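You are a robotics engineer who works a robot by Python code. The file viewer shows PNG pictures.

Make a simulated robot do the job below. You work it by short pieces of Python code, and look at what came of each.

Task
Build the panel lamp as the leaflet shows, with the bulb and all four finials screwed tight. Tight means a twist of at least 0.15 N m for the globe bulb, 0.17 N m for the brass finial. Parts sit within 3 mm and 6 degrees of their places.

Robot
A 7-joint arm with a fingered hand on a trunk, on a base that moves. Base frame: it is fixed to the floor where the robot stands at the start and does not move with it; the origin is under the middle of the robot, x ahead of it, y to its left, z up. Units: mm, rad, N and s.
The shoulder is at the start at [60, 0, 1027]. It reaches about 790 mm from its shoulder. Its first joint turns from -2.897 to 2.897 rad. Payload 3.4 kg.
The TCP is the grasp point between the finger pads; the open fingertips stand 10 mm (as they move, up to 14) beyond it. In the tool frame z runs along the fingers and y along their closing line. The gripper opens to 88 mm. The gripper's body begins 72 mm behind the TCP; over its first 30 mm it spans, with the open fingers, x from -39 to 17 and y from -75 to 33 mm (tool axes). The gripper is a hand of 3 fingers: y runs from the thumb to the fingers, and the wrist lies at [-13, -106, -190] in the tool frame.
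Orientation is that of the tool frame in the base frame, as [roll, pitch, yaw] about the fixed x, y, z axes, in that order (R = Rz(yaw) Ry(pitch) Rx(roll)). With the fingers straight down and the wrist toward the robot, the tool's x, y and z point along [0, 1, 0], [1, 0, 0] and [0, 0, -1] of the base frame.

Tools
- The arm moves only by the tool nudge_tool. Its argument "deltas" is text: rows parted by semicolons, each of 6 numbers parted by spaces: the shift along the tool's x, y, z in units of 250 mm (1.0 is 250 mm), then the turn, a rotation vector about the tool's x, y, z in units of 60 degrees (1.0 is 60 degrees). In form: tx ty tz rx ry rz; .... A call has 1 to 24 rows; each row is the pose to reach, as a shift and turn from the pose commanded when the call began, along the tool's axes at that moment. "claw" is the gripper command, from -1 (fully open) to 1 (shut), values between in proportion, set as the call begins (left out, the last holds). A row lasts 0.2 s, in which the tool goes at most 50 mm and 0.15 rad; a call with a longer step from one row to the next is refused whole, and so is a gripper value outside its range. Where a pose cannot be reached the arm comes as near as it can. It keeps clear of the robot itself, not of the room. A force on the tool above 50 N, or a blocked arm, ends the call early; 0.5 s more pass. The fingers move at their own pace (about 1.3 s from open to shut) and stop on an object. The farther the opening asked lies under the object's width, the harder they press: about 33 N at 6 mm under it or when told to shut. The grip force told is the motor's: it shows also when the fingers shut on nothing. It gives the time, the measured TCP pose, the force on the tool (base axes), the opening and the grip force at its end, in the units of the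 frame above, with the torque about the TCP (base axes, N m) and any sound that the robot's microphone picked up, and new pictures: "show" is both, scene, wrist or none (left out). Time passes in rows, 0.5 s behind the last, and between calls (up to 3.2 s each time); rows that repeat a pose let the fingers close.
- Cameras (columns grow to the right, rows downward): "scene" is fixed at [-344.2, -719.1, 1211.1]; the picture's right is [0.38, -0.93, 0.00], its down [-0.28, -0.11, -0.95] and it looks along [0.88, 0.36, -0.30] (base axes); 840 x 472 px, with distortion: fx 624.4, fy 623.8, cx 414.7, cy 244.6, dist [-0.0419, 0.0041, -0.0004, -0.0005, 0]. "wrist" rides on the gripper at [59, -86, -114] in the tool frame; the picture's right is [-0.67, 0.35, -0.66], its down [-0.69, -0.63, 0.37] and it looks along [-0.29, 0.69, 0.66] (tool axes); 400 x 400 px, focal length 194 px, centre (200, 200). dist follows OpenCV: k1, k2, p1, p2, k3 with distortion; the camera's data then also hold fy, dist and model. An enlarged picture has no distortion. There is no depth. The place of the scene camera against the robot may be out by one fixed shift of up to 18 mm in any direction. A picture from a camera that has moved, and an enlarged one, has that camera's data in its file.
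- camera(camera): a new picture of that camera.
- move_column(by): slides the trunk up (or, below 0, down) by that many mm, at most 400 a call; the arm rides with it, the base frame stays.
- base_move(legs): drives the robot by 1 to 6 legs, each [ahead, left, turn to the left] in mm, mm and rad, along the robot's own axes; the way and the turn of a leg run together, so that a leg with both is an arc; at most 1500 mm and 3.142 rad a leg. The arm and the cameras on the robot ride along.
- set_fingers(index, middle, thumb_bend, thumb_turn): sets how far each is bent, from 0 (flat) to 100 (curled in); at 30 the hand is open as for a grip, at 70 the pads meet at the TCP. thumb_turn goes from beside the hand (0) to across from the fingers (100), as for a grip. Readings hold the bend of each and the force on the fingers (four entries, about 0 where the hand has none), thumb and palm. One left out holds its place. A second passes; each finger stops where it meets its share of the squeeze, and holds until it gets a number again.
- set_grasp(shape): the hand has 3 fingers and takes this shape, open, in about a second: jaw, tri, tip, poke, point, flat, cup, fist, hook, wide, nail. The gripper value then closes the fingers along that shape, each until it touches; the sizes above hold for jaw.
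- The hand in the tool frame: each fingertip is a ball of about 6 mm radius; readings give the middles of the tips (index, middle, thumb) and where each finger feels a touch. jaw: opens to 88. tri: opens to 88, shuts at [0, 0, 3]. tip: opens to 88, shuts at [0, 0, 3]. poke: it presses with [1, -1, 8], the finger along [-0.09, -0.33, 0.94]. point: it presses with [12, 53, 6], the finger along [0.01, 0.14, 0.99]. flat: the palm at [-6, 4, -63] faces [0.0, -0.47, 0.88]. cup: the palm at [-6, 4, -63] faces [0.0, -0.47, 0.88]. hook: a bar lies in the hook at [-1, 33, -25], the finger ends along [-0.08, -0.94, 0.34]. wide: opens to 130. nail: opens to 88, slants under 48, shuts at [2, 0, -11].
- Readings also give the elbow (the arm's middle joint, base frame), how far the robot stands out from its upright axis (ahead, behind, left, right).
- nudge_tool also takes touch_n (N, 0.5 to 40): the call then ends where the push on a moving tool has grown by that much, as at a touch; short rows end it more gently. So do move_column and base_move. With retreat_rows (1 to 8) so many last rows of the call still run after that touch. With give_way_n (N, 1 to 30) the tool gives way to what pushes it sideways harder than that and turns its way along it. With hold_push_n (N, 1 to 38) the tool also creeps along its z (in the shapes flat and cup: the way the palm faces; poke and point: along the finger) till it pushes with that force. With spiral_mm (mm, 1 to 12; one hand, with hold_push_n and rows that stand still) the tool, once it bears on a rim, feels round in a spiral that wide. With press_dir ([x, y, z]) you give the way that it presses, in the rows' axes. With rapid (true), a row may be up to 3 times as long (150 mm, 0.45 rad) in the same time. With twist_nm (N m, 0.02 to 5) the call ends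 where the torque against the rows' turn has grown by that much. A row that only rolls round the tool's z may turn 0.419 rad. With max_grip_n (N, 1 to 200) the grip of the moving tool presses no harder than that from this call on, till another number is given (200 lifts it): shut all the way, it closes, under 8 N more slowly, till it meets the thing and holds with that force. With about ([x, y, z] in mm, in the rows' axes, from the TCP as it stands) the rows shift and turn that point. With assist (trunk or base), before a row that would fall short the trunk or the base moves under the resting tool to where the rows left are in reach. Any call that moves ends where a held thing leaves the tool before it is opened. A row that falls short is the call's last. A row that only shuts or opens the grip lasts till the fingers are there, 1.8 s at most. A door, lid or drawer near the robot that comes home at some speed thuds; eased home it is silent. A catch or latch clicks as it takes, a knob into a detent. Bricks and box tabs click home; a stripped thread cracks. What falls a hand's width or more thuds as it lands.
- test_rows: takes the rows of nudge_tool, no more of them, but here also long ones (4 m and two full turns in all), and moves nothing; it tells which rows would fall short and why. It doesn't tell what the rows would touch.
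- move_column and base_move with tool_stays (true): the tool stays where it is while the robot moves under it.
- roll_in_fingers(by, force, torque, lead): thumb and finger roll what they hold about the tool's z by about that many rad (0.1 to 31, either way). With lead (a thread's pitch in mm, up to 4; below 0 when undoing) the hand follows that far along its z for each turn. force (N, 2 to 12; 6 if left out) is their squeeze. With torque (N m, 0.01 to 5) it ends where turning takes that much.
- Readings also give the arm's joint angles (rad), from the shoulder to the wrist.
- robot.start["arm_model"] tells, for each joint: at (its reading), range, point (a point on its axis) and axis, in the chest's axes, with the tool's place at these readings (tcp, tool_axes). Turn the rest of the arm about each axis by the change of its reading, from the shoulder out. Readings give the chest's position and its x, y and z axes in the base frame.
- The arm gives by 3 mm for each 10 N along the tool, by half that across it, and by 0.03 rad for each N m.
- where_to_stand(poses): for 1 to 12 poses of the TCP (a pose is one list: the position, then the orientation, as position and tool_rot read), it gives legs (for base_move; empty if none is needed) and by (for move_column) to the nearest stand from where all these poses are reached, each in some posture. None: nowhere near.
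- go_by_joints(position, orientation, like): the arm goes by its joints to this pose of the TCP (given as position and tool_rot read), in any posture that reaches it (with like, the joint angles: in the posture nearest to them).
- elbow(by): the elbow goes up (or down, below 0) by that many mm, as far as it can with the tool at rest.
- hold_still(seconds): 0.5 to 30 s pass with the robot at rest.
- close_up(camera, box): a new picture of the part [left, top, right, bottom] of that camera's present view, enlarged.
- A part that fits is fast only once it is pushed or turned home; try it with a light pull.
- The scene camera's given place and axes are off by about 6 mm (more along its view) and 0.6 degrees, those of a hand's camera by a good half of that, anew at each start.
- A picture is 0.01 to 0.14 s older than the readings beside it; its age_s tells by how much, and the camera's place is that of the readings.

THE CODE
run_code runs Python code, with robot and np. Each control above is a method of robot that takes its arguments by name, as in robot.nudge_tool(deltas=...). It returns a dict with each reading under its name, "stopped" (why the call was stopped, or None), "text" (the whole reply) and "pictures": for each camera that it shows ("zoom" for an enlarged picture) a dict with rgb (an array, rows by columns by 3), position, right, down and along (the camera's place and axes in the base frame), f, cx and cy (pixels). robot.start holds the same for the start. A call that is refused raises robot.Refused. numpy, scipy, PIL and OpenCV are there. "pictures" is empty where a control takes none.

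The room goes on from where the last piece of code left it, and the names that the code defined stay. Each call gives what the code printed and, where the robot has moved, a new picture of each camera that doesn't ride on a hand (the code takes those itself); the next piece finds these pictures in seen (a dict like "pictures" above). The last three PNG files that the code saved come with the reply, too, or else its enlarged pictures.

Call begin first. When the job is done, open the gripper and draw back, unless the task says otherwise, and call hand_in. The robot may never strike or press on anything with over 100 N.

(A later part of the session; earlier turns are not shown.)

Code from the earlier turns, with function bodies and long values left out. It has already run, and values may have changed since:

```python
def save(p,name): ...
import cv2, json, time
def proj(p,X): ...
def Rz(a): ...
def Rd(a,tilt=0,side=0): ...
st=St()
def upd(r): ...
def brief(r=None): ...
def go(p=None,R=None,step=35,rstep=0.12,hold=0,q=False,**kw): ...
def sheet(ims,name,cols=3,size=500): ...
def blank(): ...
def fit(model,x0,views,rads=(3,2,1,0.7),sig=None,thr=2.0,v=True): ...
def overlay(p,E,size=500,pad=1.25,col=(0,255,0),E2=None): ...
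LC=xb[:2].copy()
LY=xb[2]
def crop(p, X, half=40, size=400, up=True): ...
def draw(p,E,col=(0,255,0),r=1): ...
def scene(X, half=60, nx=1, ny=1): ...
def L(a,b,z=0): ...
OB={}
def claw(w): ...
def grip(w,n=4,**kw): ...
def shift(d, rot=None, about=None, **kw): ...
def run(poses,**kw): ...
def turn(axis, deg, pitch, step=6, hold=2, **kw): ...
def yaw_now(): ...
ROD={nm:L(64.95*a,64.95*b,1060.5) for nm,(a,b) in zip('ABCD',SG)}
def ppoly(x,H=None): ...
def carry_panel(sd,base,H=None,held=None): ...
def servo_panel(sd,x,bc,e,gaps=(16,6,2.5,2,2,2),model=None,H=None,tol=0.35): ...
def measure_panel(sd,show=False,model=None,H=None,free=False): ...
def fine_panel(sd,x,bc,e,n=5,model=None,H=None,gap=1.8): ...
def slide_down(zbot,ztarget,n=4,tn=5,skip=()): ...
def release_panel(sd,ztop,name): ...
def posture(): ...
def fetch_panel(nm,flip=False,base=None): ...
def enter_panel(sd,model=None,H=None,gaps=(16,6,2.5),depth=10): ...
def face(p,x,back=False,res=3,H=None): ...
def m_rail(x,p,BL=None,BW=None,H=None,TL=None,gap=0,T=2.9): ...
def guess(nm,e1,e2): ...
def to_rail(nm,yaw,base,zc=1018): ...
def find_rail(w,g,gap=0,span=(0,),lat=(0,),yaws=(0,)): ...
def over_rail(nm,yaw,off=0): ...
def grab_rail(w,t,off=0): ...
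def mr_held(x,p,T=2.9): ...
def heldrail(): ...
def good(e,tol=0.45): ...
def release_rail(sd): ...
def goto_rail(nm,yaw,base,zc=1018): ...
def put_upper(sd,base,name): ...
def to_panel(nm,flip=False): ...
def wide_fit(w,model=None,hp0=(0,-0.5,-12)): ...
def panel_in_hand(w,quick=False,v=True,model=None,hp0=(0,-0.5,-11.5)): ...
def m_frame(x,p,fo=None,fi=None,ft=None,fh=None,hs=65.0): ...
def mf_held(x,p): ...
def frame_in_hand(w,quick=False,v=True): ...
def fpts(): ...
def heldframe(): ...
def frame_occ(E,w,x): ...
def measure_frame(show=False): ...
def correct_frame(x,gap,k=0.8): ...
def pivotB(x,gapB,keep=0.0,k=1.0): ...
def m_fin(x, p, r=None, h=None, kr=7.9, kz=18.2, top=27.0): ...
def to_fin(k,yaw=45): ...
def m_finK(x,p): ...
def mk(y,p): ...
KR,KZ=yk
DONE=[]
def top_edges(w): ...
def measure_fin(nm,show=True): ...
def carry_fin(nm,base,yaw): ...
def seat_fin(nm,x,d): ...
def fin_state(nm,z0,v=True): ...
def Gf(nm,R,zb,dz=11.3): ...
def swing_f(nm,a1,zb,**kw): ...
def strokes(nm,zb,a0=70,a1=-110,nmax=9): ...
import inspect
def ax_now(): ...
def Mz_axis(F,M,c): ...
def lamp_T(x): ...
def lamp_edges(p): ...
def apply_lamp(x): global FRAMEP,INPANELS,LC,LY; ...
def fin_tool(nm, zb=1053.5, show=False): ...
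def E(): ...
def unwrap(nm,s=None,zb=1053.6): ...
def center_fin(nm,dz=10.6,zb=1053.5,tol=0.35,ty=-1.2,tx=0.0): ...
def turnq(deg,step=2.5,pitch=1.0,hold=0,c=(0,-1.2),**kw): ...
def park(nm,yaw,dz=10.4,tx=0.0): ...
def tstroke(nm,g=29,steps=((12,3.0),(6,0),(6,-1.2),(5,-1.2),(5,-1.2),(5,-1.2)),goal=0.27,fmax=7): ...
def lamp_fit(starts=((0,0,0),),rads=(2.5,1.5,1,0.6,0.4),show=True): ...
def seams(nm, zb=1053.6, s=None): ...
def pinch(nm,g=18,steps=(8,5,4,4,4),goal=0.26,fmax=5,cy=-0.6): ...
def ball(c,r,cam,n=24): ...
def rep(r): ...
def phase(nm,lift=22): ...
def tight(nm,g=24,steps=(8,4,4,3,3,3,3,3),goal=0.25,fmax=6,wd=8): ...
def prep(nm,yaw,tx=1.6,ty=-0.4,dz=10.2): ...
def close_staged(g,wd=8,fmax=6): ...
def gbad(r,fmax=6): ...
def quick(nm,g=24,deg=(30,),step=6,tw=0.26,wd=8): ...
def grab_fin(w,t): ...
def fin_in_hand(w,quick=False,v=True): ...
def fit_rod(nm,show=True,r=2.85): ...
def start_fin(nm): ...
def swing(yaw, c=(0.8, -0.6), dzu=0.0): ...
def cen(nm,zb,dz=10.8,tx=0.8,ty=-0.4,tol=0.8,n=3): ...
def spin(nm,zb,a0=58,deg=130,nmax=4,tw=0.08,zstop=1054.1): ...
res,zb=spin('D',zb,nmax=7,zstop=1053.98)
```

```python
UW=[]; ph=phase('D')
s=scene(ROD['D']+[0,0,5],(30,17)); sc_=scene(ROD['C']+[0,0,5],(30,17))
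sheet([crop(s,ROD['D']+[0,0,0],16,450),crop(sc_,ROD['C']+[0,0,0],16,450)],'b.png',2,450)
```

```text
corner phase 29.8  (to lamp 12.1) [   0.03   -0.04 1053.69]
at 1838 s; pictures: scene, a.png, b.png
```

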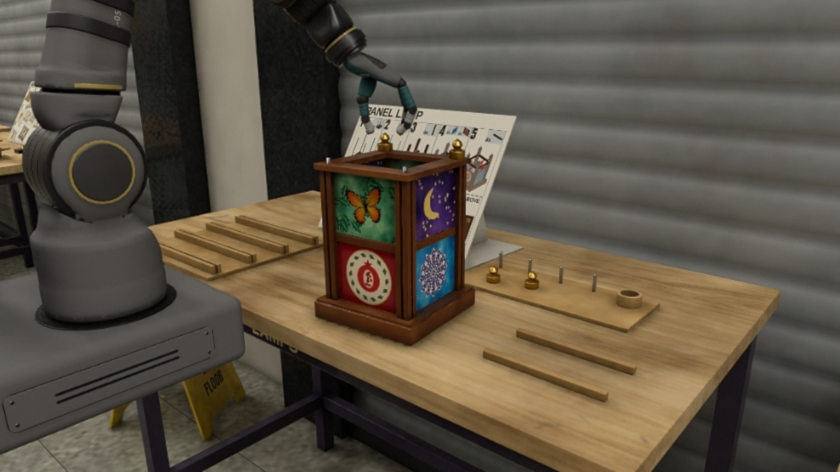

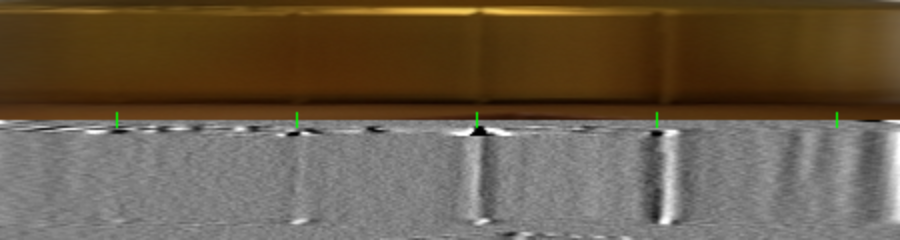

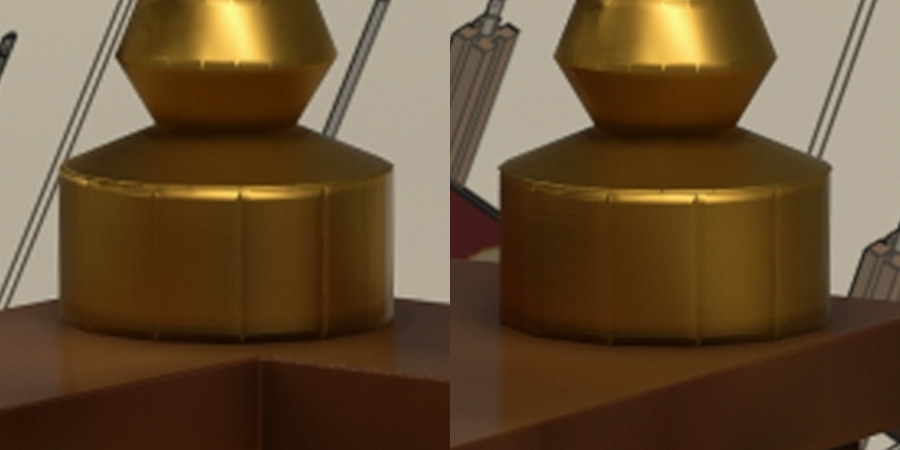

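```python
def prep(nm,yaw,tx=1.7,ty=-0.2,dz=10.6,tol=0.6):
    R=Rd(yaw); G=np.r_[ROD[nm][:2],1053.5]+st.off-R@[tx,ty,dz]
    go(G+[0,0,14],R,step=6,q=True,claw=claw(34)); go(G+[0,0,4],R,step=4,hold=2,q=True,touch_n=3)
    t=cen(nm,1053.5,dz,tx,ty,tol,n=6); print('finial in tool',t); return t
def probe(nm,g,steps,goal,wd=10):
    ms=[]; y0=yaw_now()
    if close_staged(g,wd):
        for dg in steps:
            r=turnq(dg,step=3,c=(1.2,-0.3)); rep(r); m=[r['moment'][2]]
            if m[0]>goal-0.04 and not gbad(r): r=upd(robot.hold_still(seconds=0.5)); m.append(r['moment'][2]); print('      again',m)
            ms.append((round(y0-yaw_now()),round(float(np.mean(m)),3)))
            if gbad(r) or np.mean(m)>=goal: break
    r=run([(st.p,st.R)]*2,claw=claw(34)); return ms
def close_staged(g,wd=8,fmax=6):
    st.p0=st.mp.copy()
    for w_,g_ in [(16,8),(12,min(14,g))]+([(wd+1,g-4)] if g>19 else [])+([(wd,g)] if g>14 else []):
        r=run([(st.p,st.R)]*2,claw=claw(w_),max_grip_n=g_)
        if gbad(r,fmax): break
    rep(r); return not gbad(r,fmax)
prep('D',-15,tx=1.2)
print(probe('D',15,[6]*14,0.14)); ph=phase('D')
```

```text
finial in tool [ 1.3  -0.67 10.15]
   t 1847.2 yaw -15.0 Ft [-0.6 -2.5 -0.1] Mt [ 0.01  0.01 -0.02] w 15.2 g 15.1 ff [7.1, 4.9, 14.0] tips [[7.1, 13.4], [-8.6, 12.2], [-1.5, -16.0]] dp [ 0.  -0.2  0. ]  
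   t 1848.2 yaw -21.0 Ft [-0.3 -2.2 -0.2] Mt [ 0.   -0.02 -0.08] w 15.8 g 15.4 ff [7.4, 5.8, 14.5] tips [[7.1, 13.4], [-7.9, 12.4], [-2.6, -14.8]] dp [ 0.9 -0.5  0.5]  
   t 1849.1 yaw -27.0 Ft [-0.8 -4.  -0.1] Mt [ 0.01  0.02 -0.06] w 15.3 g 14.5 ff [7.2, 4.4, 15.2] tips [[7.1, 13.4], [-8.0, 11.3], [-1.7, -16.9]] dp [-0.5 -0.9 -0.1]  
   t 1850.1 yaw -33.0 Ft [-0.4 -3.9 -0.1] Mt [-0.01  0.01 -0.09] w 15.6 g 14.8 ff [6.3, 5.5, 14.5] tips [[7.4, 12.0], [-8.0, 11.3], [1.3, -14.6]] dp [ 0.7 -1.1  1. ]  
   t 1850.8 yaw -39.0 Ft [ 1.4 -3.6 -0.2] Mt [-0.02  0.   -0.08] w 15.2 g 15.0 ff [6.4, 6.1, 14.5] tips [[7.2, 11.1], [-8.5, 12.6], [0.7, -16.1]] dp [ 1.2 -1.1  0.8]  
   t 1851.6 yaw -45.0 Ft [ 1.6 -2.9  0.7] Mt [-0.06  0.01 -0.07] w 14.7 g 15.3 ff [6.9, 6.9, 14.8] tips [[7.2, 11.1], [-8.7, 13.5], [0.0, -15.0]] dp [ 1.2 -1.2  0.7]  
   t 1852.3 yaw -51.0 Ft [ 1.9 -1.1 -0.2] Mt [-0.11 -0.   -0.07] w 14.7 g 15.3 ff [7.5, 7.5, 13.9] tips [[7.2, 11.1], [-8.7, 13.5], [-1.1, -15.0]] dp [0.8 0.3 1.9]  
   t 1853.1 yaw -57.0 Ft [ 2.4 -1.7 -0.2] Mt [-0.1  -0.02 -0.1 ] w 14.6 g 15.3 ff [9.6, 7.3, 13.7] tips [[7.2, 11.1], [-8.7, 13.5], [-1.1, -15.0]] dp [0.6 0.2 2. ]  
   t 1853.9 yaw -63.0 Ft [ 2.1 -3.1 -0.1] Mt [-0.05 -0.   -0.15] w 14.8 g 14.9 ff [9.7, 6.7, 14.2] tips [[7.2, 11.1], [-8.7, 13.5], [-1.8, -15.1]] dp [0.8 0.2 2.1]  
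      again [0.15, 0.11]
   t 1855.1 yaw -69.0 Ft [ 1.8 -1.9  0.3] Mt [-0.05  0.01 -0.1 ] w 15.0 g 14.7 ff [10.2, 8.0, 15.2] tips [[6.7, 12.2], [-8.2, 13.7], [0.9, -15.3]] dp [0.8 0.1 2.1]  
   t 1856.0 yaw -75.0 Ft [ 1.7 -1.2 -0.2] Mt [-0.08 -0.   -0.17] w 14.8 g 14.5 ff [10.1, 8.3, 15.0] tips [[6.7, 12.2], [-8.2, 13.7], [0.9, -15.3]] dp [ 1.1 -0.1  2.1]  
      again [0.17, 0.15]
[(6, 0.08), (12, 0.06), (18, 0.09), (24, 0.08), (30, 0.07), (36, 0.07), (42, 0.1), (48, 0.13), (54, 0.1), (60, 0.16)]
corner phase 29.5  (to lamp 11.9) [   0.08   -0.16 1053.63]
at 1859 s; pictures: scene, a.png
```

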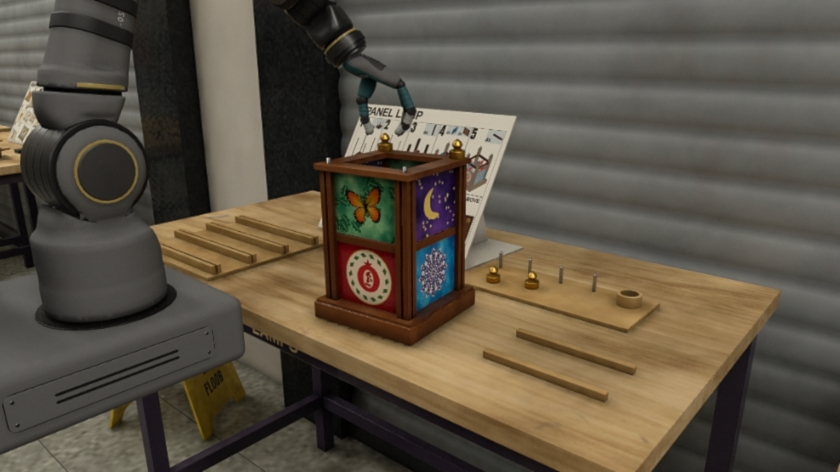

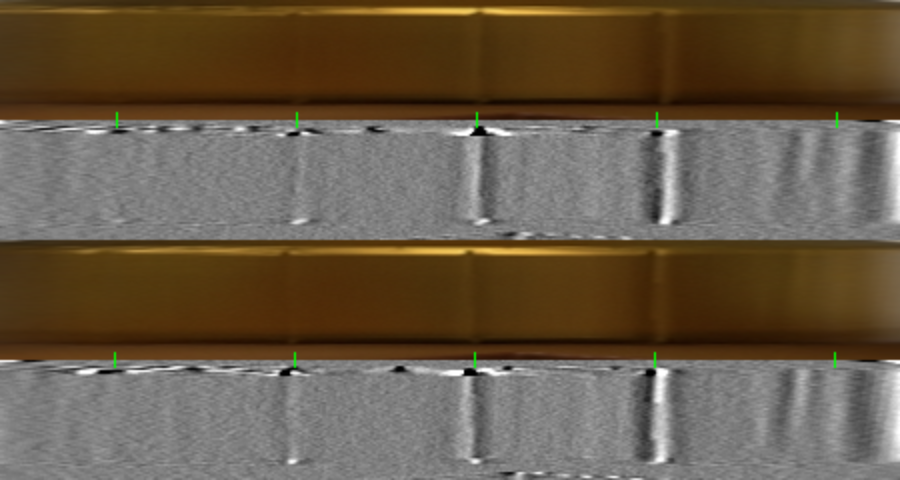

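```python
s_old=s; s=scene(ROD['D']+[0,0,5],(30,17))
def sharp(p,X,half=15,size=600):
    c=crop(p,X,half,size); g=c['rgb'].astype(np.float32).mean(2); h=g-cv2.GaussianBlur(g,(0,0),6); return np.hstack([c['rgb'],np.dstack([np.clip(128+h*10,0,255).astype(np.uint8)]*3)])
save({'rgb':np.vstack([sharp(s_old,ROD['D']+[0,0,6]),sharp(s,ROD['D']+[0,0,6])])},'a.png')
```

```text
at 1859 s; pictures: a.png
```

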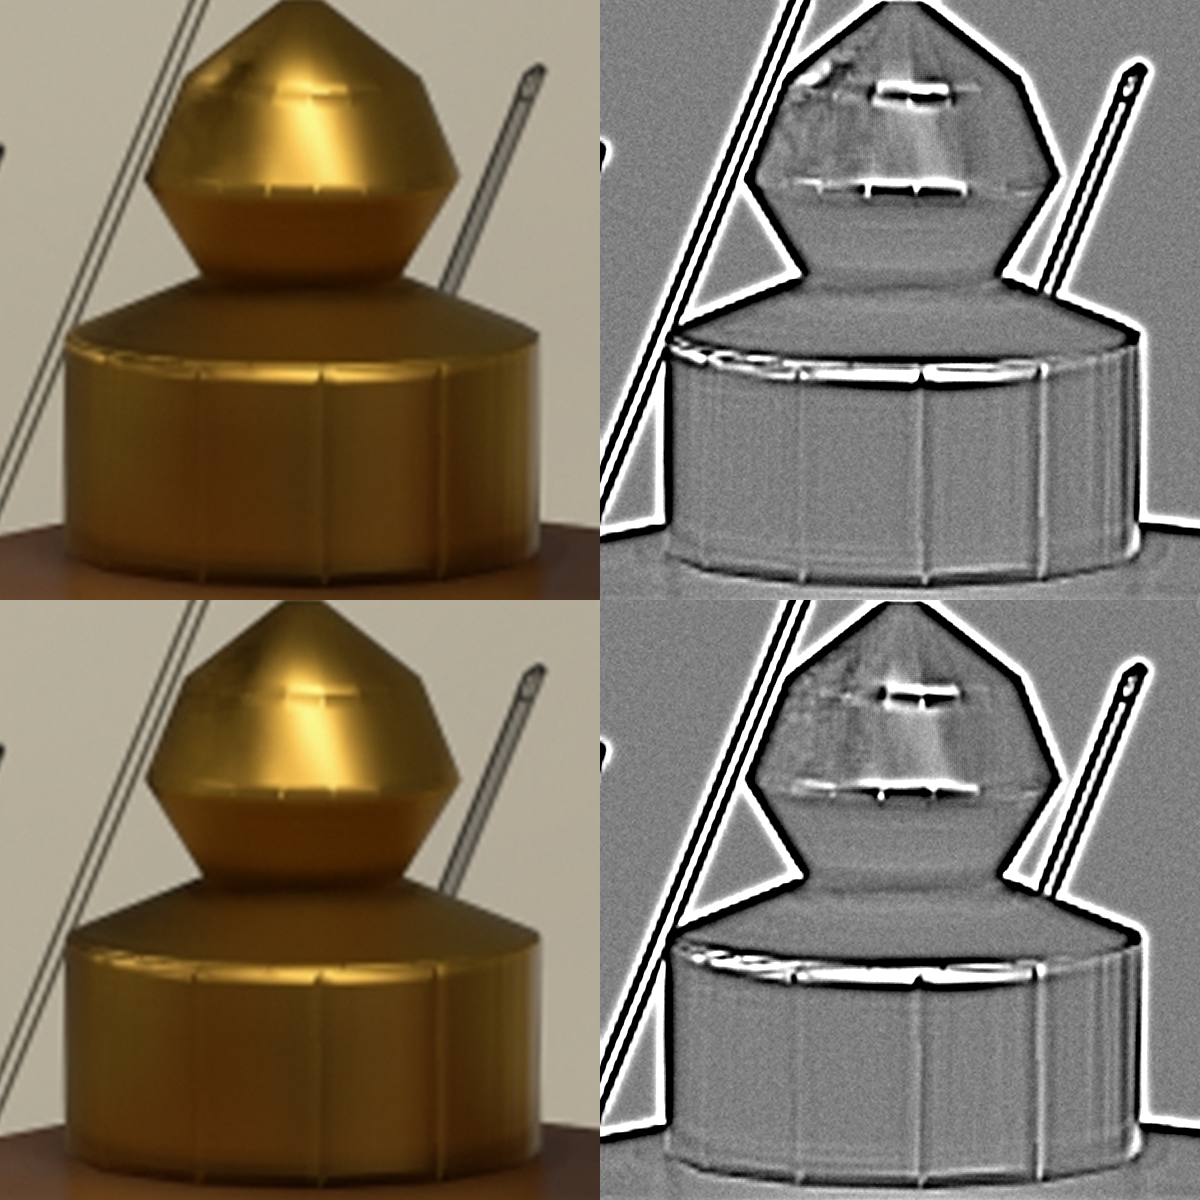

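```python
def knob(s,x):
    c=x[:3]; v=s['position']-c; a0=np.arctan2(v[1],v[0]); thd=np.linspace(-75,75,450); th=np.radians(thd); z=np.linspace(KZ+1.5,KZ-1.5,30)
    TH,Z=np.meshgrid(th,z); P=np.c_[(c[0]+7.8*np.cos(a0+TH)).ravel(),(c[1]+7.8*np.sin(a0+TH)).ravel(),(c[2]+Z).ravel()]
    uv=proj(s,P).reshape(30,450,2).astype(np.float32); im=cv2.remap(np.ascontiguousarray(s['rgb']),uv[...,0],uv[...,1],cv2.INTER_CUBIC)
    g=im.astype(np.float32).mean(2); h=g-cv2.GaussianBlur(g,(0,0),sigmaX=8,sigmaY=0.1)
    dg=np.diff(g[:,200:280].mean(1)); j=int(np.argmin(dg))+1
    prof=np.clip(h[j:j+3].mean(0),-15,15); ph=np.arange(0,18,0.25); sc=[sum(np.interp(p+18*k,thd,prof) for k in range(-3,3) if abs(p+18*k)<36) for p in ph]; p=ph[int(np.argmax(sc))]
    out=np.dstack([np.clip(128+h*6,0,255).astype(np.uint8)]*3).copy()
    for k in range(-5,5):
        u=int((p+18*k+75)*3)
        if 0<=u<450: out[:5,u]=(0,255,0)
    return (p+np.degrees(a0))%18,out
PH={}
def phase(nm,lift=26,s=None):
    if lift: shift([0,0,lift],step=6,q=True,hold=1)
    s=s or scene(ROD[nm]+[0,0,9],(34,19)); ph,im,xs=seams(nm,s=s); pk,ik_=knob(s,xs); msg=''
    if nm in PH:
        a,b=PH[nm]; c=[(abs(((b-(a-ph)%30-30*k)-pk+9)%18-9),(a-ph)%30+30*k) for k in (-1,0,1)]; msg='turned cw by '+', '.join('%.1f (misfit %.1f)'%(q[1],q[0]) for q in sorted(c)[:2])
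    PH[nm]=(ph,pk); print('%s corners %.1f knob %.1f'%(nm,ph,pk),np.round(xs[:3]-np.r_[ROD[nm][:2],0],2),msg); UW.append(np.vstack([ik_,im[60:]])); save({'rgb':cv2.resize(np.vstack(UW[-3:]),None,fx=2,fy=2)},'a.png'); return ph
UW=[]; phase('D',0,s_old); phase('D',0)
prep('D',-48,tx=1.8)
print(probe('D',24,[8,6,5,5,5,5,5,5,5],0.25,8)); ph=phase('D')
```

```text
D corners 29.8 knob 10.8 [   0.1    -0.2  1053.71] 
D corners 28.0 knob 16.3 [   0.09   -0.18 1053.65] turned cw by 31.7 (misfit 1.2), -28.3 (misfit 4.8)
finial in tool [ 2.11 -0.25 10.68]
   t 1867.3 yaw -48.0 Ft [-0.6 -1.7  0.6] Mt [-0.02 -0.03  0.  ] w 15.6 g 17.1 ff [9.1, 6.0, 16.5] tips [[6.5, 13.8], [-8.4, 12.3], [-0.6, -15.0]] dp [ 0.  -0.5  0.5]  
   t 1868.6 yaw -56.0 Ft [-2.2 -2.3 -0.4] Mt [-0.06 -0.03 -0.05] w 13.7 g 23.8 ff [11.4, 9.2, 22.7] tips [[9.0, 11.3], [-8.4, 12.3], [-1.9, -14.1]] dp [-0.2 -0.5  0.5]  
   t 1869.4 yaw -62.0 Ft [-2.  -1.1 -0.3] Mt [-0.09 -0.   -0.17] w 14.2 g 23.9 ff [19.6, 13.1, 23.8] tips [[7.7, 14.2], [-6.9, 13.0], [-2.1, -14.6]] dp [-0.2 -0.   0.3]  
   t 1870.2 yaw -67.0 Ft [-1.4  0.5  0.4] Mt [-0.09 -0.02 -0.16] w 14.1 g 23.7 ff [19.6, 12.9, 24.0] tips [[6.9, 14.1], [-6.9, 13.0], [-2.0, -14.3]] dp [-1.2 -0.6  1.3]  
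   t 1871.8 yaw -72.0 Ft [2.1 0.6 1.7] Mt [-0.09 -0.04 -0.07] w 15.2 g 24.2 ff [10.6, 13.5, 21.6] tips [[7.7, 12.5], [-6.9, 13.0], [6.0, -13.7]] dp [ 0.4 -0.4  2.4]  
   t 1872.7 yaw -77.0 Ft [ 2.3 -0.5  1.5] Mt [-0.11 -0.01  0.05] w 14.0 g 24.2 ff [9.4, 14.6, 22.1] tips [[9.0, 12.2], [-6.9, 13.0], [3.6, -14.2]] dp [ 2.  -1.3  1.4]  
   t 1873.5 yaw -82.0 Ft [ 4.  -0.2  0.3] Mt [-0.09 -0.02  0.03] w 14.0 g 23.4 ff [11.0, 15.0, 22.7] tips [[9.0, 10.5], [-7.7, 14.3], [2.0, -14.6]] dp [ 2.3 -1.6  1.4]  
   t 1874.3 yaw -87.0 Ft [ 5.4 -2.9  0.6] Mt [-0.03  0.01 -0.02] w 14.2 g 24.1 ff [11.3, 15.6, 22.9] tips [[7.5, 10.8], [-7.7, 14.3], [-1.2, -13.7]] dp [ 3.3 -2.2  0.1]  
[(8, 0.05), (14, 0.17), (19, 0.16), (24, 0.07), (29, -0.05), (34, -0.03), (39, 0.02)]
D corners 15.8 knob 3.1 [  -0.27    0.59 1053.6 ] turned cw by 12.2 (misfit 1.0), -17.8 (misfit 5.0)
at 1879 s; pictures: scene, a.png
```

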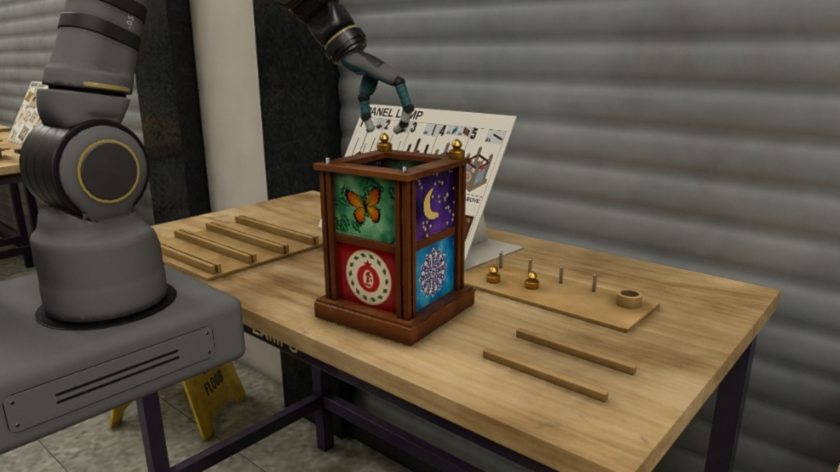

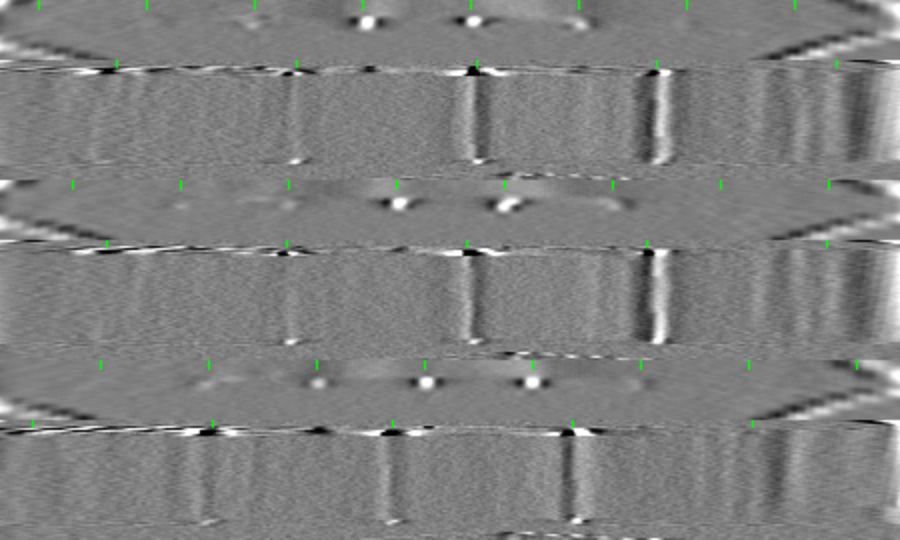

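```python
def tight2(nm,g=25,steps=(7,5,4,4,4,4,4,4),goal=0.26,wd=8,fx=3.0,fmax=7,cy0=-3.0):
    ms=[]; y0=yaw_now(); cy=cy0
    if close_staged(g,wd):
        r=run([(st.p,st.R)],claw=claw(wd),max_grip_n=g)
        for dg in steps:
            Ft=st.R.T@r['force']; m=max(r['moment'][2],0); want=fx*min(1,(m+0.06)/0.2)
            dx=float(np.clip(0.2*(Ft[0]-want),-0.6,0.6)); dy=float(np.clip(0.15*Ft[1],-0.5,0.5))
            a=st.p+st.R@[1.5,-0.3,0]; a[2]=0; n=2 if dg<6 else 3; d=st.R@[dx,dy,0]
            r=run([(a+Rz(-dg*k/n)@(st.p-a)+d*k/n,Rz(-dg*k/n)@st.R) for k in range(1,n+1)]); rep(r); m=[r['moment'][2]]
            if m[0]>0.2 and not gbad(r,fmax): r=upd(robot.hold_still(seconds=0.5)); m.append(r['moment'][2]); print('      again',m,r.get('sound') or '')
            ms.append((round(y0-yaw_now()),round(float(np.mean(m)),3))); pk=max(q[1] for q in ms)
            if gbad(r,fmax) or np.mean(m)>=goal or (pk>0.15 and np.mean(m)<pk-0.085): break
    r=run([(st.p,st.R)]*2,claw=claw(34)); return ms
def recentre(nm):
    x,s=fin_state(nm,1053.6,v=False); x=fit(m_finK,x,[s],(1,0.6,0.4),[1,1,1,.3,.3],v=False); return x
yaw=PH['D'][0]+15-60; print(yaw)
prep('D',yaw,tx=1.9,ty=0.2)
print(tight2('D')); ph=phase('D')
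```

```text
-29.16143667401508
finial in tool [ 1.63  0.   10.21]
   t 1888.3 yaw -29.2 Ft [-0.4 -1.1  0.1] Mt [-0.1  -0.04  0.05] w 15.3 g 23.0 ff [10.4, 11.7, 21.5] tips [[7.7, 13.9], [-8.3, 12.6], [-0.4, -15.6]] dp [-0.5  0.2  0.3]  
   t 1889.8 yaw -36.2 Ft [-0.2 -2.2  0.6] Mt [-0.07 -0.01 -0.09] w 14.1 g 25.0 ff [11.4, 11.4, 22.4] tips [[8.4, 13.1], [-9.2, 10.3], [-2.7, -14.2]] dp [ 0.1 -0.3  0.5]  
   t 1890.6 yaw -41.2 Ft [ 1.9 -0.9  0.6] Mt [-0.05  0.05 -0.08] w 13.7 g 24.7 ff [13.3, 10.2, 22.6] tips [[8.4, 13.1], [-8.8, 11.5], [-2.7, -14.3]] dp [-0.9  0.   0.1]  
   t 1891.6 yaw -45.2 Ft [-6.4 -1.4  0.4] Mt [-0.06 -0.05 -0.06] w 13.2 g 24.9 ff [12.1, 13.0, 22.9] tips [[7.7, 14.3], [-7.5, 11.3], [-0.5, -13.4]] dp [-3.3 -0.2  0.4]  
   t 1892.4 yaw -49.2 Ft [-3.2 -1.3 -0.1] Mt [-0.09 -0.03 -0.08] w 13.2 g 25.4 ff [12.8, 7.9, 22.2] tips [[7.4, 14.3], [-7.9, 10.1], [-2.1, -12.4]] dp [-2.7  0.7  2.1]  
[(7, 0.09), (12, 0.08), (16, 0.06), (20, 0.08)]
D corners 15.8 knob 3.1 [  -0.27    0.59 1053.61] turned cw by 0.0 (misfit 0.0), -30.0 (misfit 6.0)
at 1896 s; pictures: scene, a.png
```

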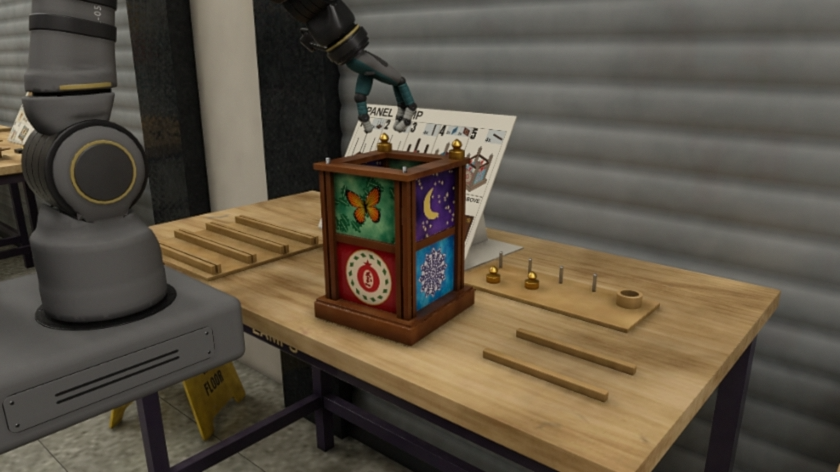

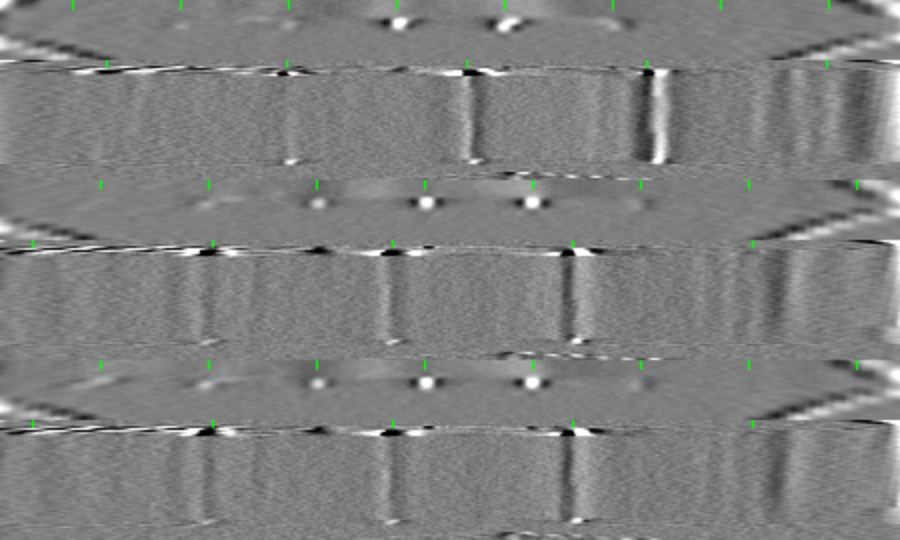

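```python
def quick(nm,g=17,deg=66,step=7.5,tw=0.23,wd=9,c=(1.0,-0.3)):
    if close_staged(g,wd):
        r=turnq(deg,step=step,c=c,twist_nm=tw); rep(r)
        if not gbad(dict(r,stopped=None)): r2=upd(robot.hold_still(seconds=0.5)); rep(r2)
    r=run([(st.p,st.R)]*2,claw=claw(34))
prep('D',-29,tx=1.2,ty=0)
quick('D'); t,sc,w,xx=fin_tool('D'); ph=phase('D')
```

```text
finial in tool [ 1.09 -0.42 10.25]
   t 1902.5 yaw -29.0 Ft [-0.6 -1.3 -0.4] Mt [-0.04  0.    0.01] w 15.4 g 16.3 ff [7.1, 7.2, 15.0] tips [[7.9, 12.2], [-8.1, 13.2], [0.7, -14.3]] dp [ 0.9 -1.7  1.9]  
   t 1905.8 yaw -95.0 Ft [-3.2  1.8 -1. ] Mt [ 0.06 -0.08  0.06] w 7.9 g 7.5 ff [8.3, 0.0, 10.5] tips [[8.3, 13.3], [-7.5, 4.8], [-2.9, -2.8]] dp [-4.6  0.1 -0.1]  
  finial in tool [-0.59  0.8  10.27] score 0.28 world off [-1.48  0.82  0.72]
D corners 20.6 knob 0.1 [  -0.15    0.32 1053.64] turned cw by 55.3 (misfit 1.8), 25.3 (misfit 4.2)
at 1909 s; pictures: scene, a.png
```

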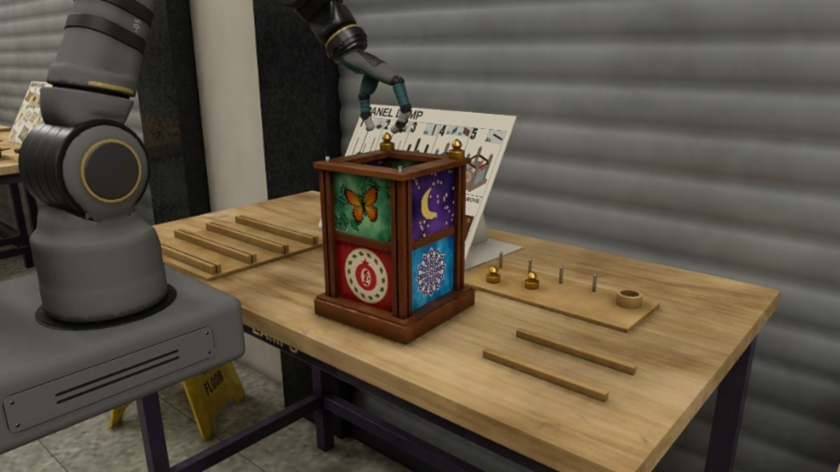

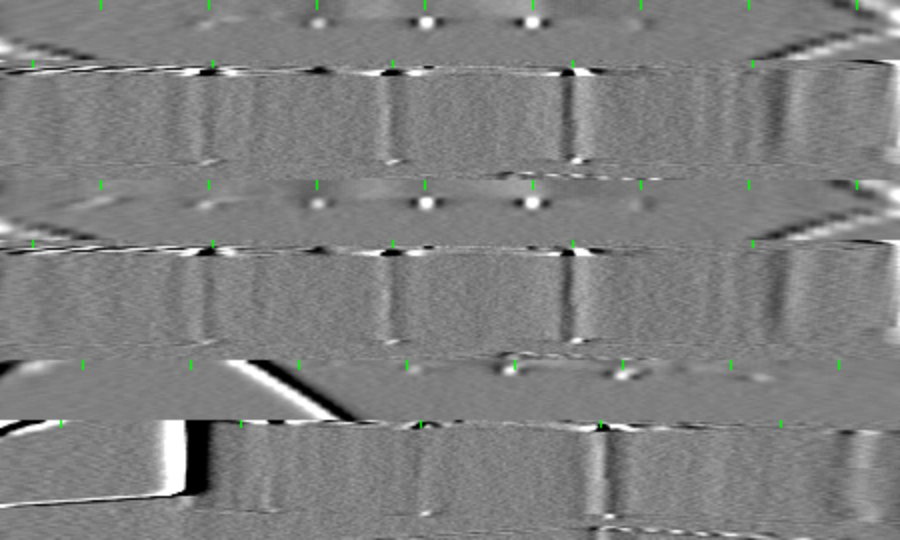

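```python
shift([0,0,25],step=8,q=True)
if 'D' not in DONE: DONE.append('D')
x=lamp_fit([(0,-1,-2),(-2,-2,-2),(-2,-1,-1.5),(0,-2,-3),(-3,-2,-3)])
apply_lamp(x); print(LC,LY)
PH['D']=(15.8+x[2],3.1+x[2]); UW.pop(); phase('D',0)
s=scene(L(0,0,955),(140,135),3,3); save({'rgb':overlay(s,lamp_edges(s),900,1.0)},'b.png')
```

```text
[ 2.61  2.15 -1.32] score 0.55 med 0.10
[ 2.44  2.05 -1.33] score 0.54 med 0.10
[ 2.59  2.2  -1.27] score 0.55 med 0.11
[ 4.76  2.54 -2.95] score 0.60 med 0.10
[ 4.05  2.9  -2.59] score 0.75 med 0.09
[ 463.14 -347.36] -14.93881554470189
D corners 3.4 knob 9.1 [   0.     -0.01 1053.56] turned cw by 9.9 (misfit 0.4), 39.9 (misfit 5.5)
at 1910 s; pictures: scene, a.png, b.png
```

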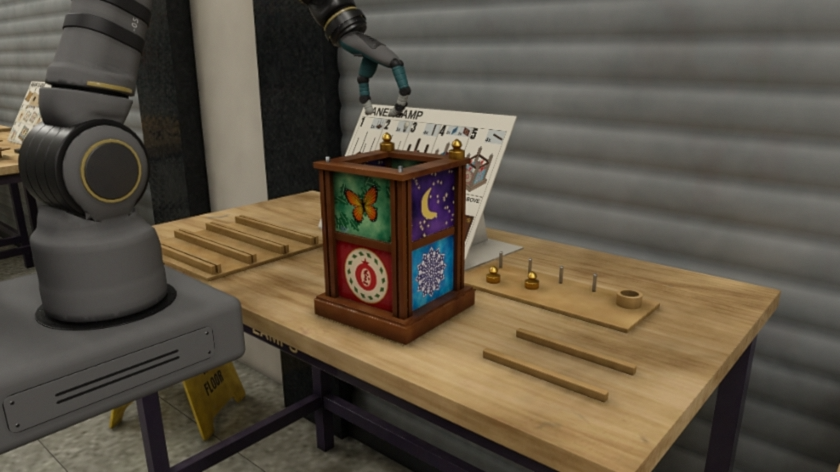

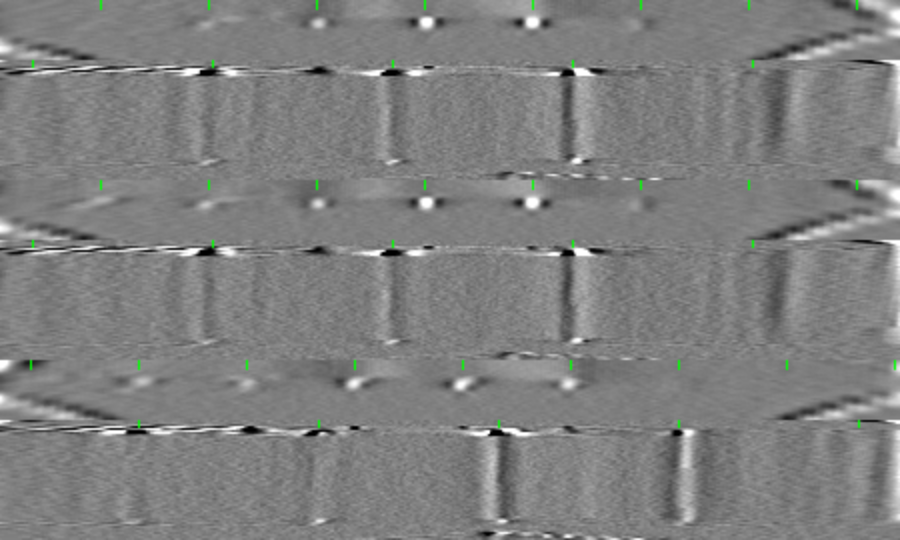

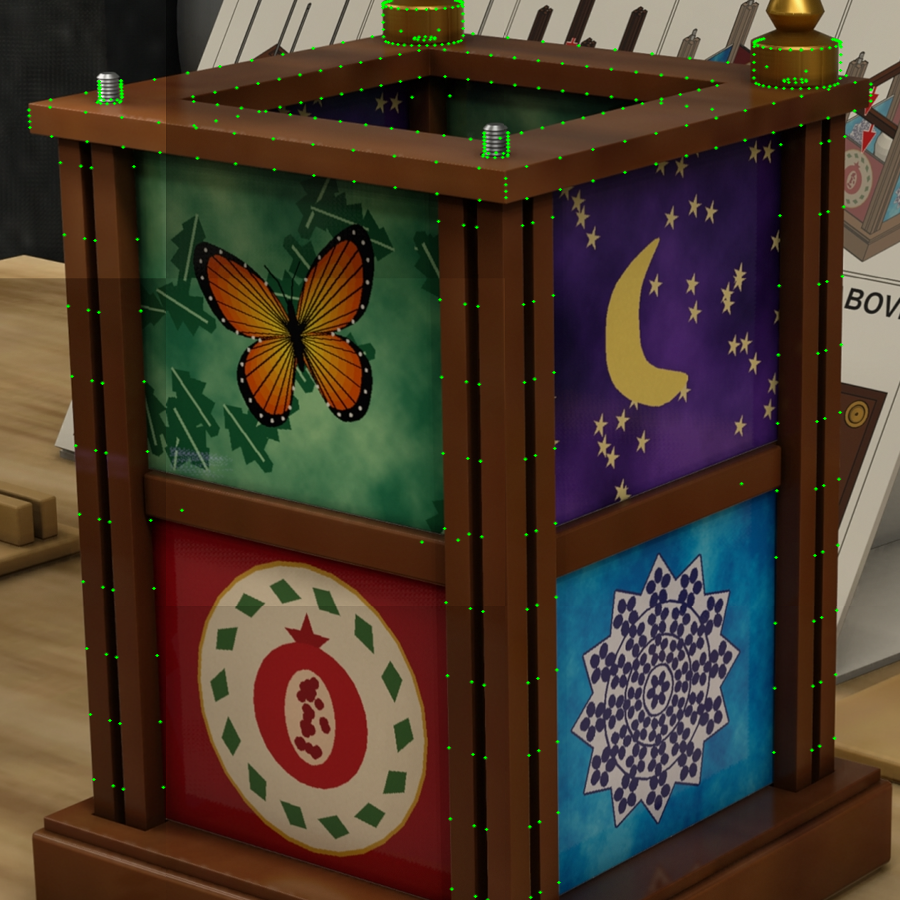

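```python
OB['finonD']=np.array([[*ROD['D'][:2],1059,12.5],[*ROD['D'][:2],1072,9]])
UW=[]; phase('C',0); phase('D',0)
def beta(nm):
    a,b=PH[nm]; c=sorted((abs((a+30*k-b+9)%18-9),(a+30*k)%90) for k in range(3)); return c[0][1],c[0][0]
print(beta('C'),beta('D'))
```

```text
C corners 25.2 knob 13.2 [  -0.22    0.61 1053.53] 
D corners 3.4 knob 9.1 [   0.01   -0.01 1053.56] turned cw by 0.0 (misfit 0.0), -30.0 (misfit 6.0)
(np.float64(85.215163997753), np.float64(0.0)) (np.float64(63.36097267778774), np.float64(0.25))
at 1910 s; pictures: a.png
```

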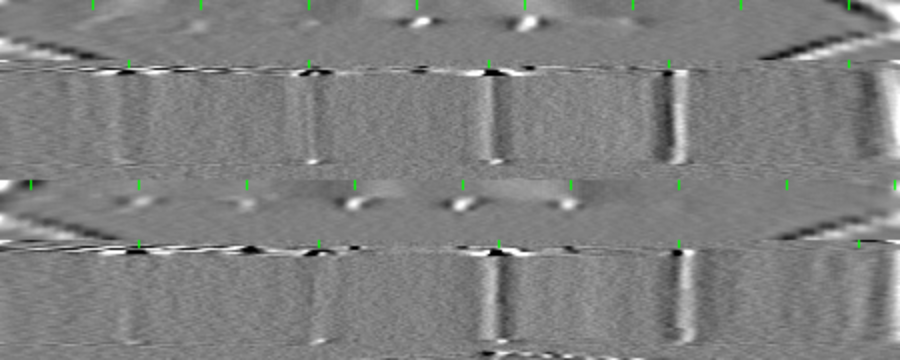

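```python
def strokec(nm,g=24,steps=(7,4,3,3,3,3,3,3),goal=0.26,wd=8,fmax=6,cy0=0.5):
    ms=[]; y0=yaw_now()
    if close_staged(g,wd):
        for i,dg in enumerate(steps):
            r=turnq(dg,c=(1.0,cy0 if i==0 else -0.6)); rep(r); m=r['moment'][2]
            ms.append((round((yaw_now()-beta(nm)[0])%90),m)); pk=max(q[1] for q in ms)
            if gbad(r,fmax) or m>=goal or (pk>0.17 and m<pk-0.11): break
    r=run([(st.p,st.R)]*2,claw=claw(34)); return ms
st.off=np.zeros(3)
yaw=beta('D')[0]+32-90; print(yaw)
prep('D',yaw,tx=1.8,ty=0,dz=10.2)
print(strokec('D')); t,sc,w,xx=fin_tool('D'); ph=phase('D')
```

```text
5.360972677787743
finial in tool [ 1.53  0.06 10.65]
   t 1920.6 yaw 5.4 Ft [ 1.1  0.2 -0.2] Mt [-0.01  0.01  0.03] w 14.9 g 17.0 ff [8.1, 7.0, 14.7] tips [[8.0, 13.9], [-8.2, 12.9], [1.0, -15.3]] dp [ 1.5 -0.7  0.3]  
   t 1921.7 yaw -1.6 Ft [ 2.4 -1.7 -0.9] Mt [-0.06 -0.03 -0.03] w 15.0 g 17.2 ff [10.0, 8.0, 16.0] tips [[8.5, 13.0], [-7.3, 12.7], [-1.0, -14.8]] dp [ 1.7 -0.6  0.4]  
   t 1922.5 yaw -5.6 Ft [ 2.9  0.1 -0.7] Mt [-0.16  0.03 -0.12] w 15.6 g 24.0 ff [13.5, 11.5, 22.2] tips [[7.9, 11.8], [-7.7, 14.0], [-1.7, -14.2]] dp [ 2.  -2.1  1.9]  
   t 1923.3 yaw -8.6 Ft [ 2.4 -0.7  0.5] Mt [-0.1   0.02 -0.11] w 14.5 g 24.1 ff [15.4, 9.3, 20.7] tips [[7.9, 11.8], [-8.2, 12.3], [-1.7, -14.2]] dp [ 2.2 -2.2  2. ]  
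   t 1924.3 yaw -11.6 Ft [ 1.9 -0.3  0.1] Mt [-0.08  0.03 -0.17] w 14.2 g 23.8 ff [18.0, 12.5, 21.6] tips [[8.0, 13.3], [-7.7, 12.5], [-1.3, -13.6]] dp [ 0.3 -2.6  1.4]  
   t 1925.3 yaw -14.6 Ft [-4.4 -0.6  0.5] Mt [-0.1   0.02 -0.18] w 13.9 g 23.7 ff [12.7, 7.8, 22.2] tips [[6.8, 13.9], [-7.0, 11.9], [0.7, -14.0]] dp [-1.3 -1.1  0.7]  
   t 1926.0 yaw -17.6 Ft [-5.6  0.9 -0.2] Mt [-0.08  0.01 -0.12] w 13.9 g 24.5 ff [12.8, 9.3, 22.4] tips [[6.8, 13.9], [-7.0, 11.9], [-1.3, -14.0]] dp [-1.5 -1.2  0.7]  
   t 1926.7 yaw -20.6 Ft [-4.5 -0.2  0.4] Mt [-0.11  0.02 -0.12] w 13.9 g 24.2 ff [13.1, 9.1, 22.8] tips [[6.8, 13.9], [-7.0, 11.9], [-1.3, -14.0]] dp [-1.6 -1.2  0.7]  
   t 1927.5 yaw -23.6 Ft [-5.  -0.3  0.1] Mt [-0.12  0.03 -0.2 ] w 14.1 g 24.0 ff [14.5, 7.0, 23.5] tips [[4.7, 14.1], [-7.5, 11.1], [-1.3, -14.0]] dp [-2.  -1.   0.8]  
[(25, 0.03), (21, 0.12), (18, 0.11), (15, 0.17), (12, 0.18), (9, 0.12), (6, 0.12), (3, 0.2)]
  finial in tool [3.34 0.1  9.22] score 0.75 world off [1.34 1.18 0.89]
D corners 3.4 knob 8.9 [   0.02   -0.05 1053.57] turned cw by 0.0 (misfit 0.2), -30.0 (misfit 5.8)
at 1931 s; pictures: scene, a.png
```

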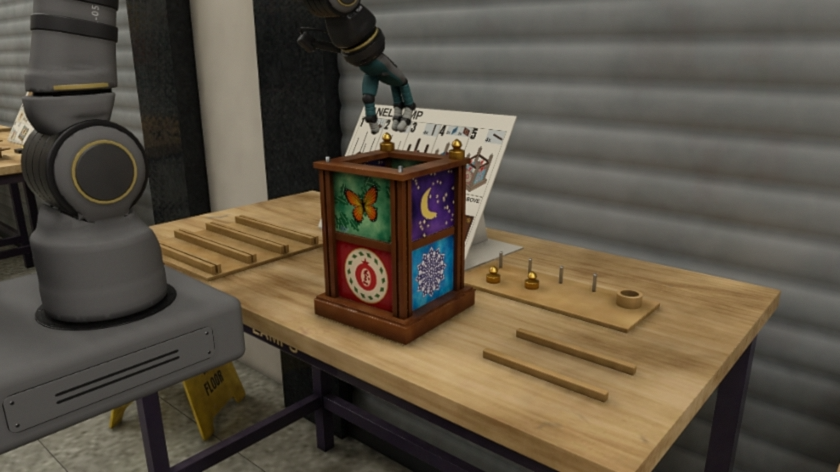

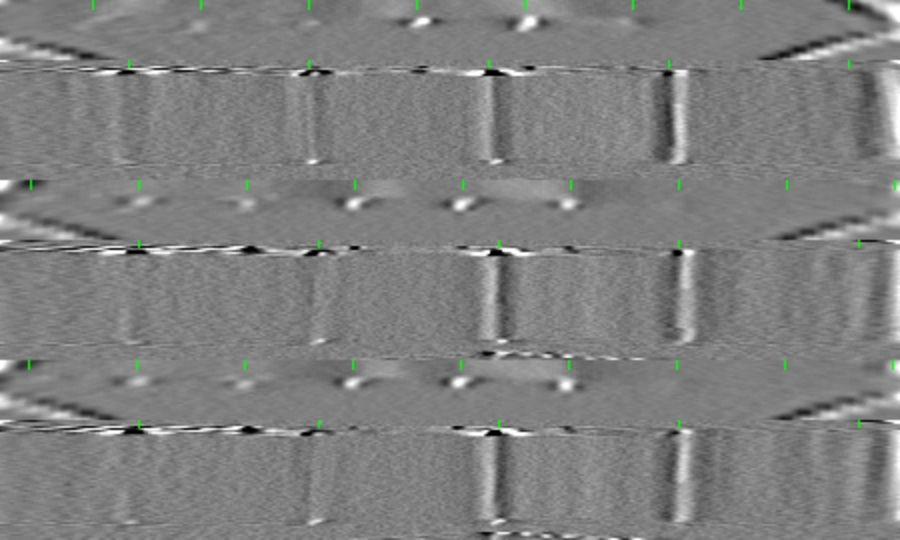

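```python
prep('D',8,tx=1.0,ty=0,dz=9.2)
st.p0=st.mp.copy()
r=run([(st.p,st.R)]*3,claw=claw(16),max_grip_n=6); rep(r); print(r['touch'])
for i in range(9):
    r=shift([0,0,0.6],step=0.6,hold=2,q=True); ff=r['finger forces']; print('%.1f'%(0.6*i+0.6),np.round(r['mean force'],1),'sum',round(ff[0]+ff[1]+ff[4],1),r['grip_width'],np.round(st.mp-st.p0,1))
    if r['mean force'][2]<-2.5:
        for k in range(2): r2=upd(robot.hold_still(seconds=1.0)); print('      hold',np.round(r2['mean force'],1))
    if r['mean force'][2]<-6: break
r=run([(st.p,st.R)]*2,claw=claw(34)); ph=phase('D')
```

```text
finial in tool [ 1.31 -0.42  8.44]
   t 1937.8 yaw 8.0 Ft [1.1 0.3 0.6] Mt [-0.01 -0.03  0.03] w 18.8 g 4.6 ff [2.1, 1.8, 2.8] tips [[8.0, 13.4], [-6.7, 14.6], [0.0, -17.1]] dp [0.1 0.4 0.2]  
[[6.5, 9.4, 3.7], [-5.8, 9.6, 3.3], [-1.1, -12.1, 1.6]]
0.6 [ 0.   0.8 -0.4] sum 6.9 18.4 [0.5 0.1 0.1]
1.2 [-0.8  1.2 -1.4] sum 9.1 17.5 [-0.7  0.3  1.1]
1.8 [-0.6  1.2 -1.8] sum 9.5 17.4 [-0.7  0.3  1.2]
2.4 [ 0.9  0.5 -1.9] sum 8.7 17.2 [-0.6 -0.1  2.9]
3.0 [ 0.8 -0.2 -3.7] sum 4.4 18.6 [0.6 1.2 3.2]
      hold [ 1.1  0.3 -1.9]
      hold [ 1.1  0.9 -1.9]
3.6 [ 2.   1.  -1.7] sum 6.7 16.7 [-0.3  0.7  5.5]
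4.2 [2.  1.1 2.1] sum 8.4 17.2 [-1.   0.9  7.2]
4.8 [1.3 0.1 2.6] sum 7.9 17.1 [-0.8  1.2  7.4]
5.4 [1.7 0.5 2.6] sum 8.2 17.1 [-0.8  1.1  7.4]
D corners 2.1 knob 8.6 [   0.04   -0.09 1053.56] turned cw by 1.3 (misfit 1.0), 31.3 (misfit 5.0)
at 1952 s; pictures: scene, a.png
```

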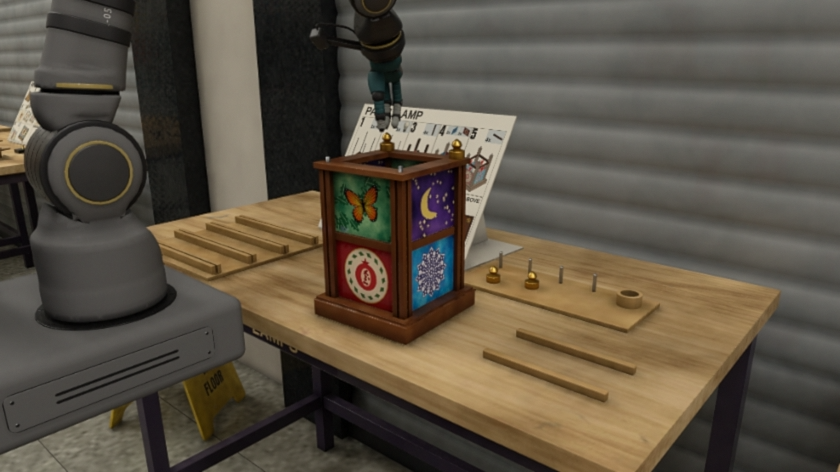

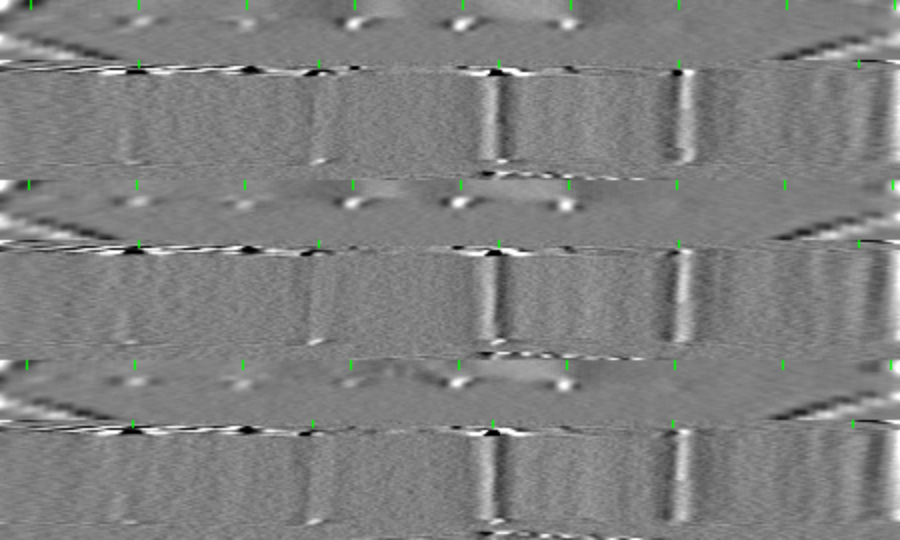

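```python
def close_pos(wd=9,g=31,fmax=6):
    st.p0=st.mp.copy()
    for w_,g_ in [(wd+7,8),(wd+3.5,16),(wd,g)]:
        r=run([(st.p,st.R)]*2,claw=claw(w_),max_grip_n=g_)
        if gbad(r,fmax): break
    rep(r); return not gbad(r,fmax)
def strokep(nm,wd=9,g=31,steps=(6,4,3,3,3,3),goal=0.27,fmax=6.5,cy0=0.5):
    ms=[]
    if close_pos(wd,g):
        for i,dg in enumerate(steps):
            r=turnq(dg,c=(1.0,cy0 if i==0 else -0.6)); rep(r); m=r['moment'][2]
            ms.append((round((yaw_now()-beta(nm)[0])%90),m)); pk=max(q[1] for q in ms)
            if gbad(r,fmax) or m>=goal or (pk>0.17 and m<pk-0.11): break
    r=run([(st.p,st.R)]*2,claw=claw(34)); return ms
PH['D']=(3.0,8.8)
yaw=beta('D')[0]+33-90; print(yaw)
prep('D',yaw,tx=1.6,ty=0,dz=10.0)
print(strokep('D')); t,sc,w,xx=fin_tool('D'); ph=phase('D')
```

```text
6.0
finial in tool [ 1.27  0.28 10.3 ]
   t 1959.7 yaw 6.0 Ft [-0.8 -3.7  0.2] Mt [-0.12 -0.    0.04] w 14.0 g 29.8 ff [14.0, 11.4, 27.4] tips [[9.8, 12.8], [-10.1, 11.4], [0.3, -13.2]] dp [-0.7 -0.7  0.5]  
   t 1960.9 yaw -0.0 Ft [-4.1 -0.2  0.4] Mt [-0.02 -0.04  0.15] w 13.1 g 22.5 ff [10.8, 11.9, 17.9] tips [[7.3, 16.3], [-8.1, 11.7], [0.3, -13.2]] dp [-3.5 -1.2 -0.3]  
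[(27, -0.15)]
  finial in tool [ 2.05  0.96 11.51] score 0.77 world off [1.03 1.19 0.77]
D corners 2.4 knob 8.1 [   0.04   -0.1  1053.55] turned cw by 0.6 (misfit 0.1), -29.4 (misfit 6.0)
at 1964 s; pictures: scene, a.png
```

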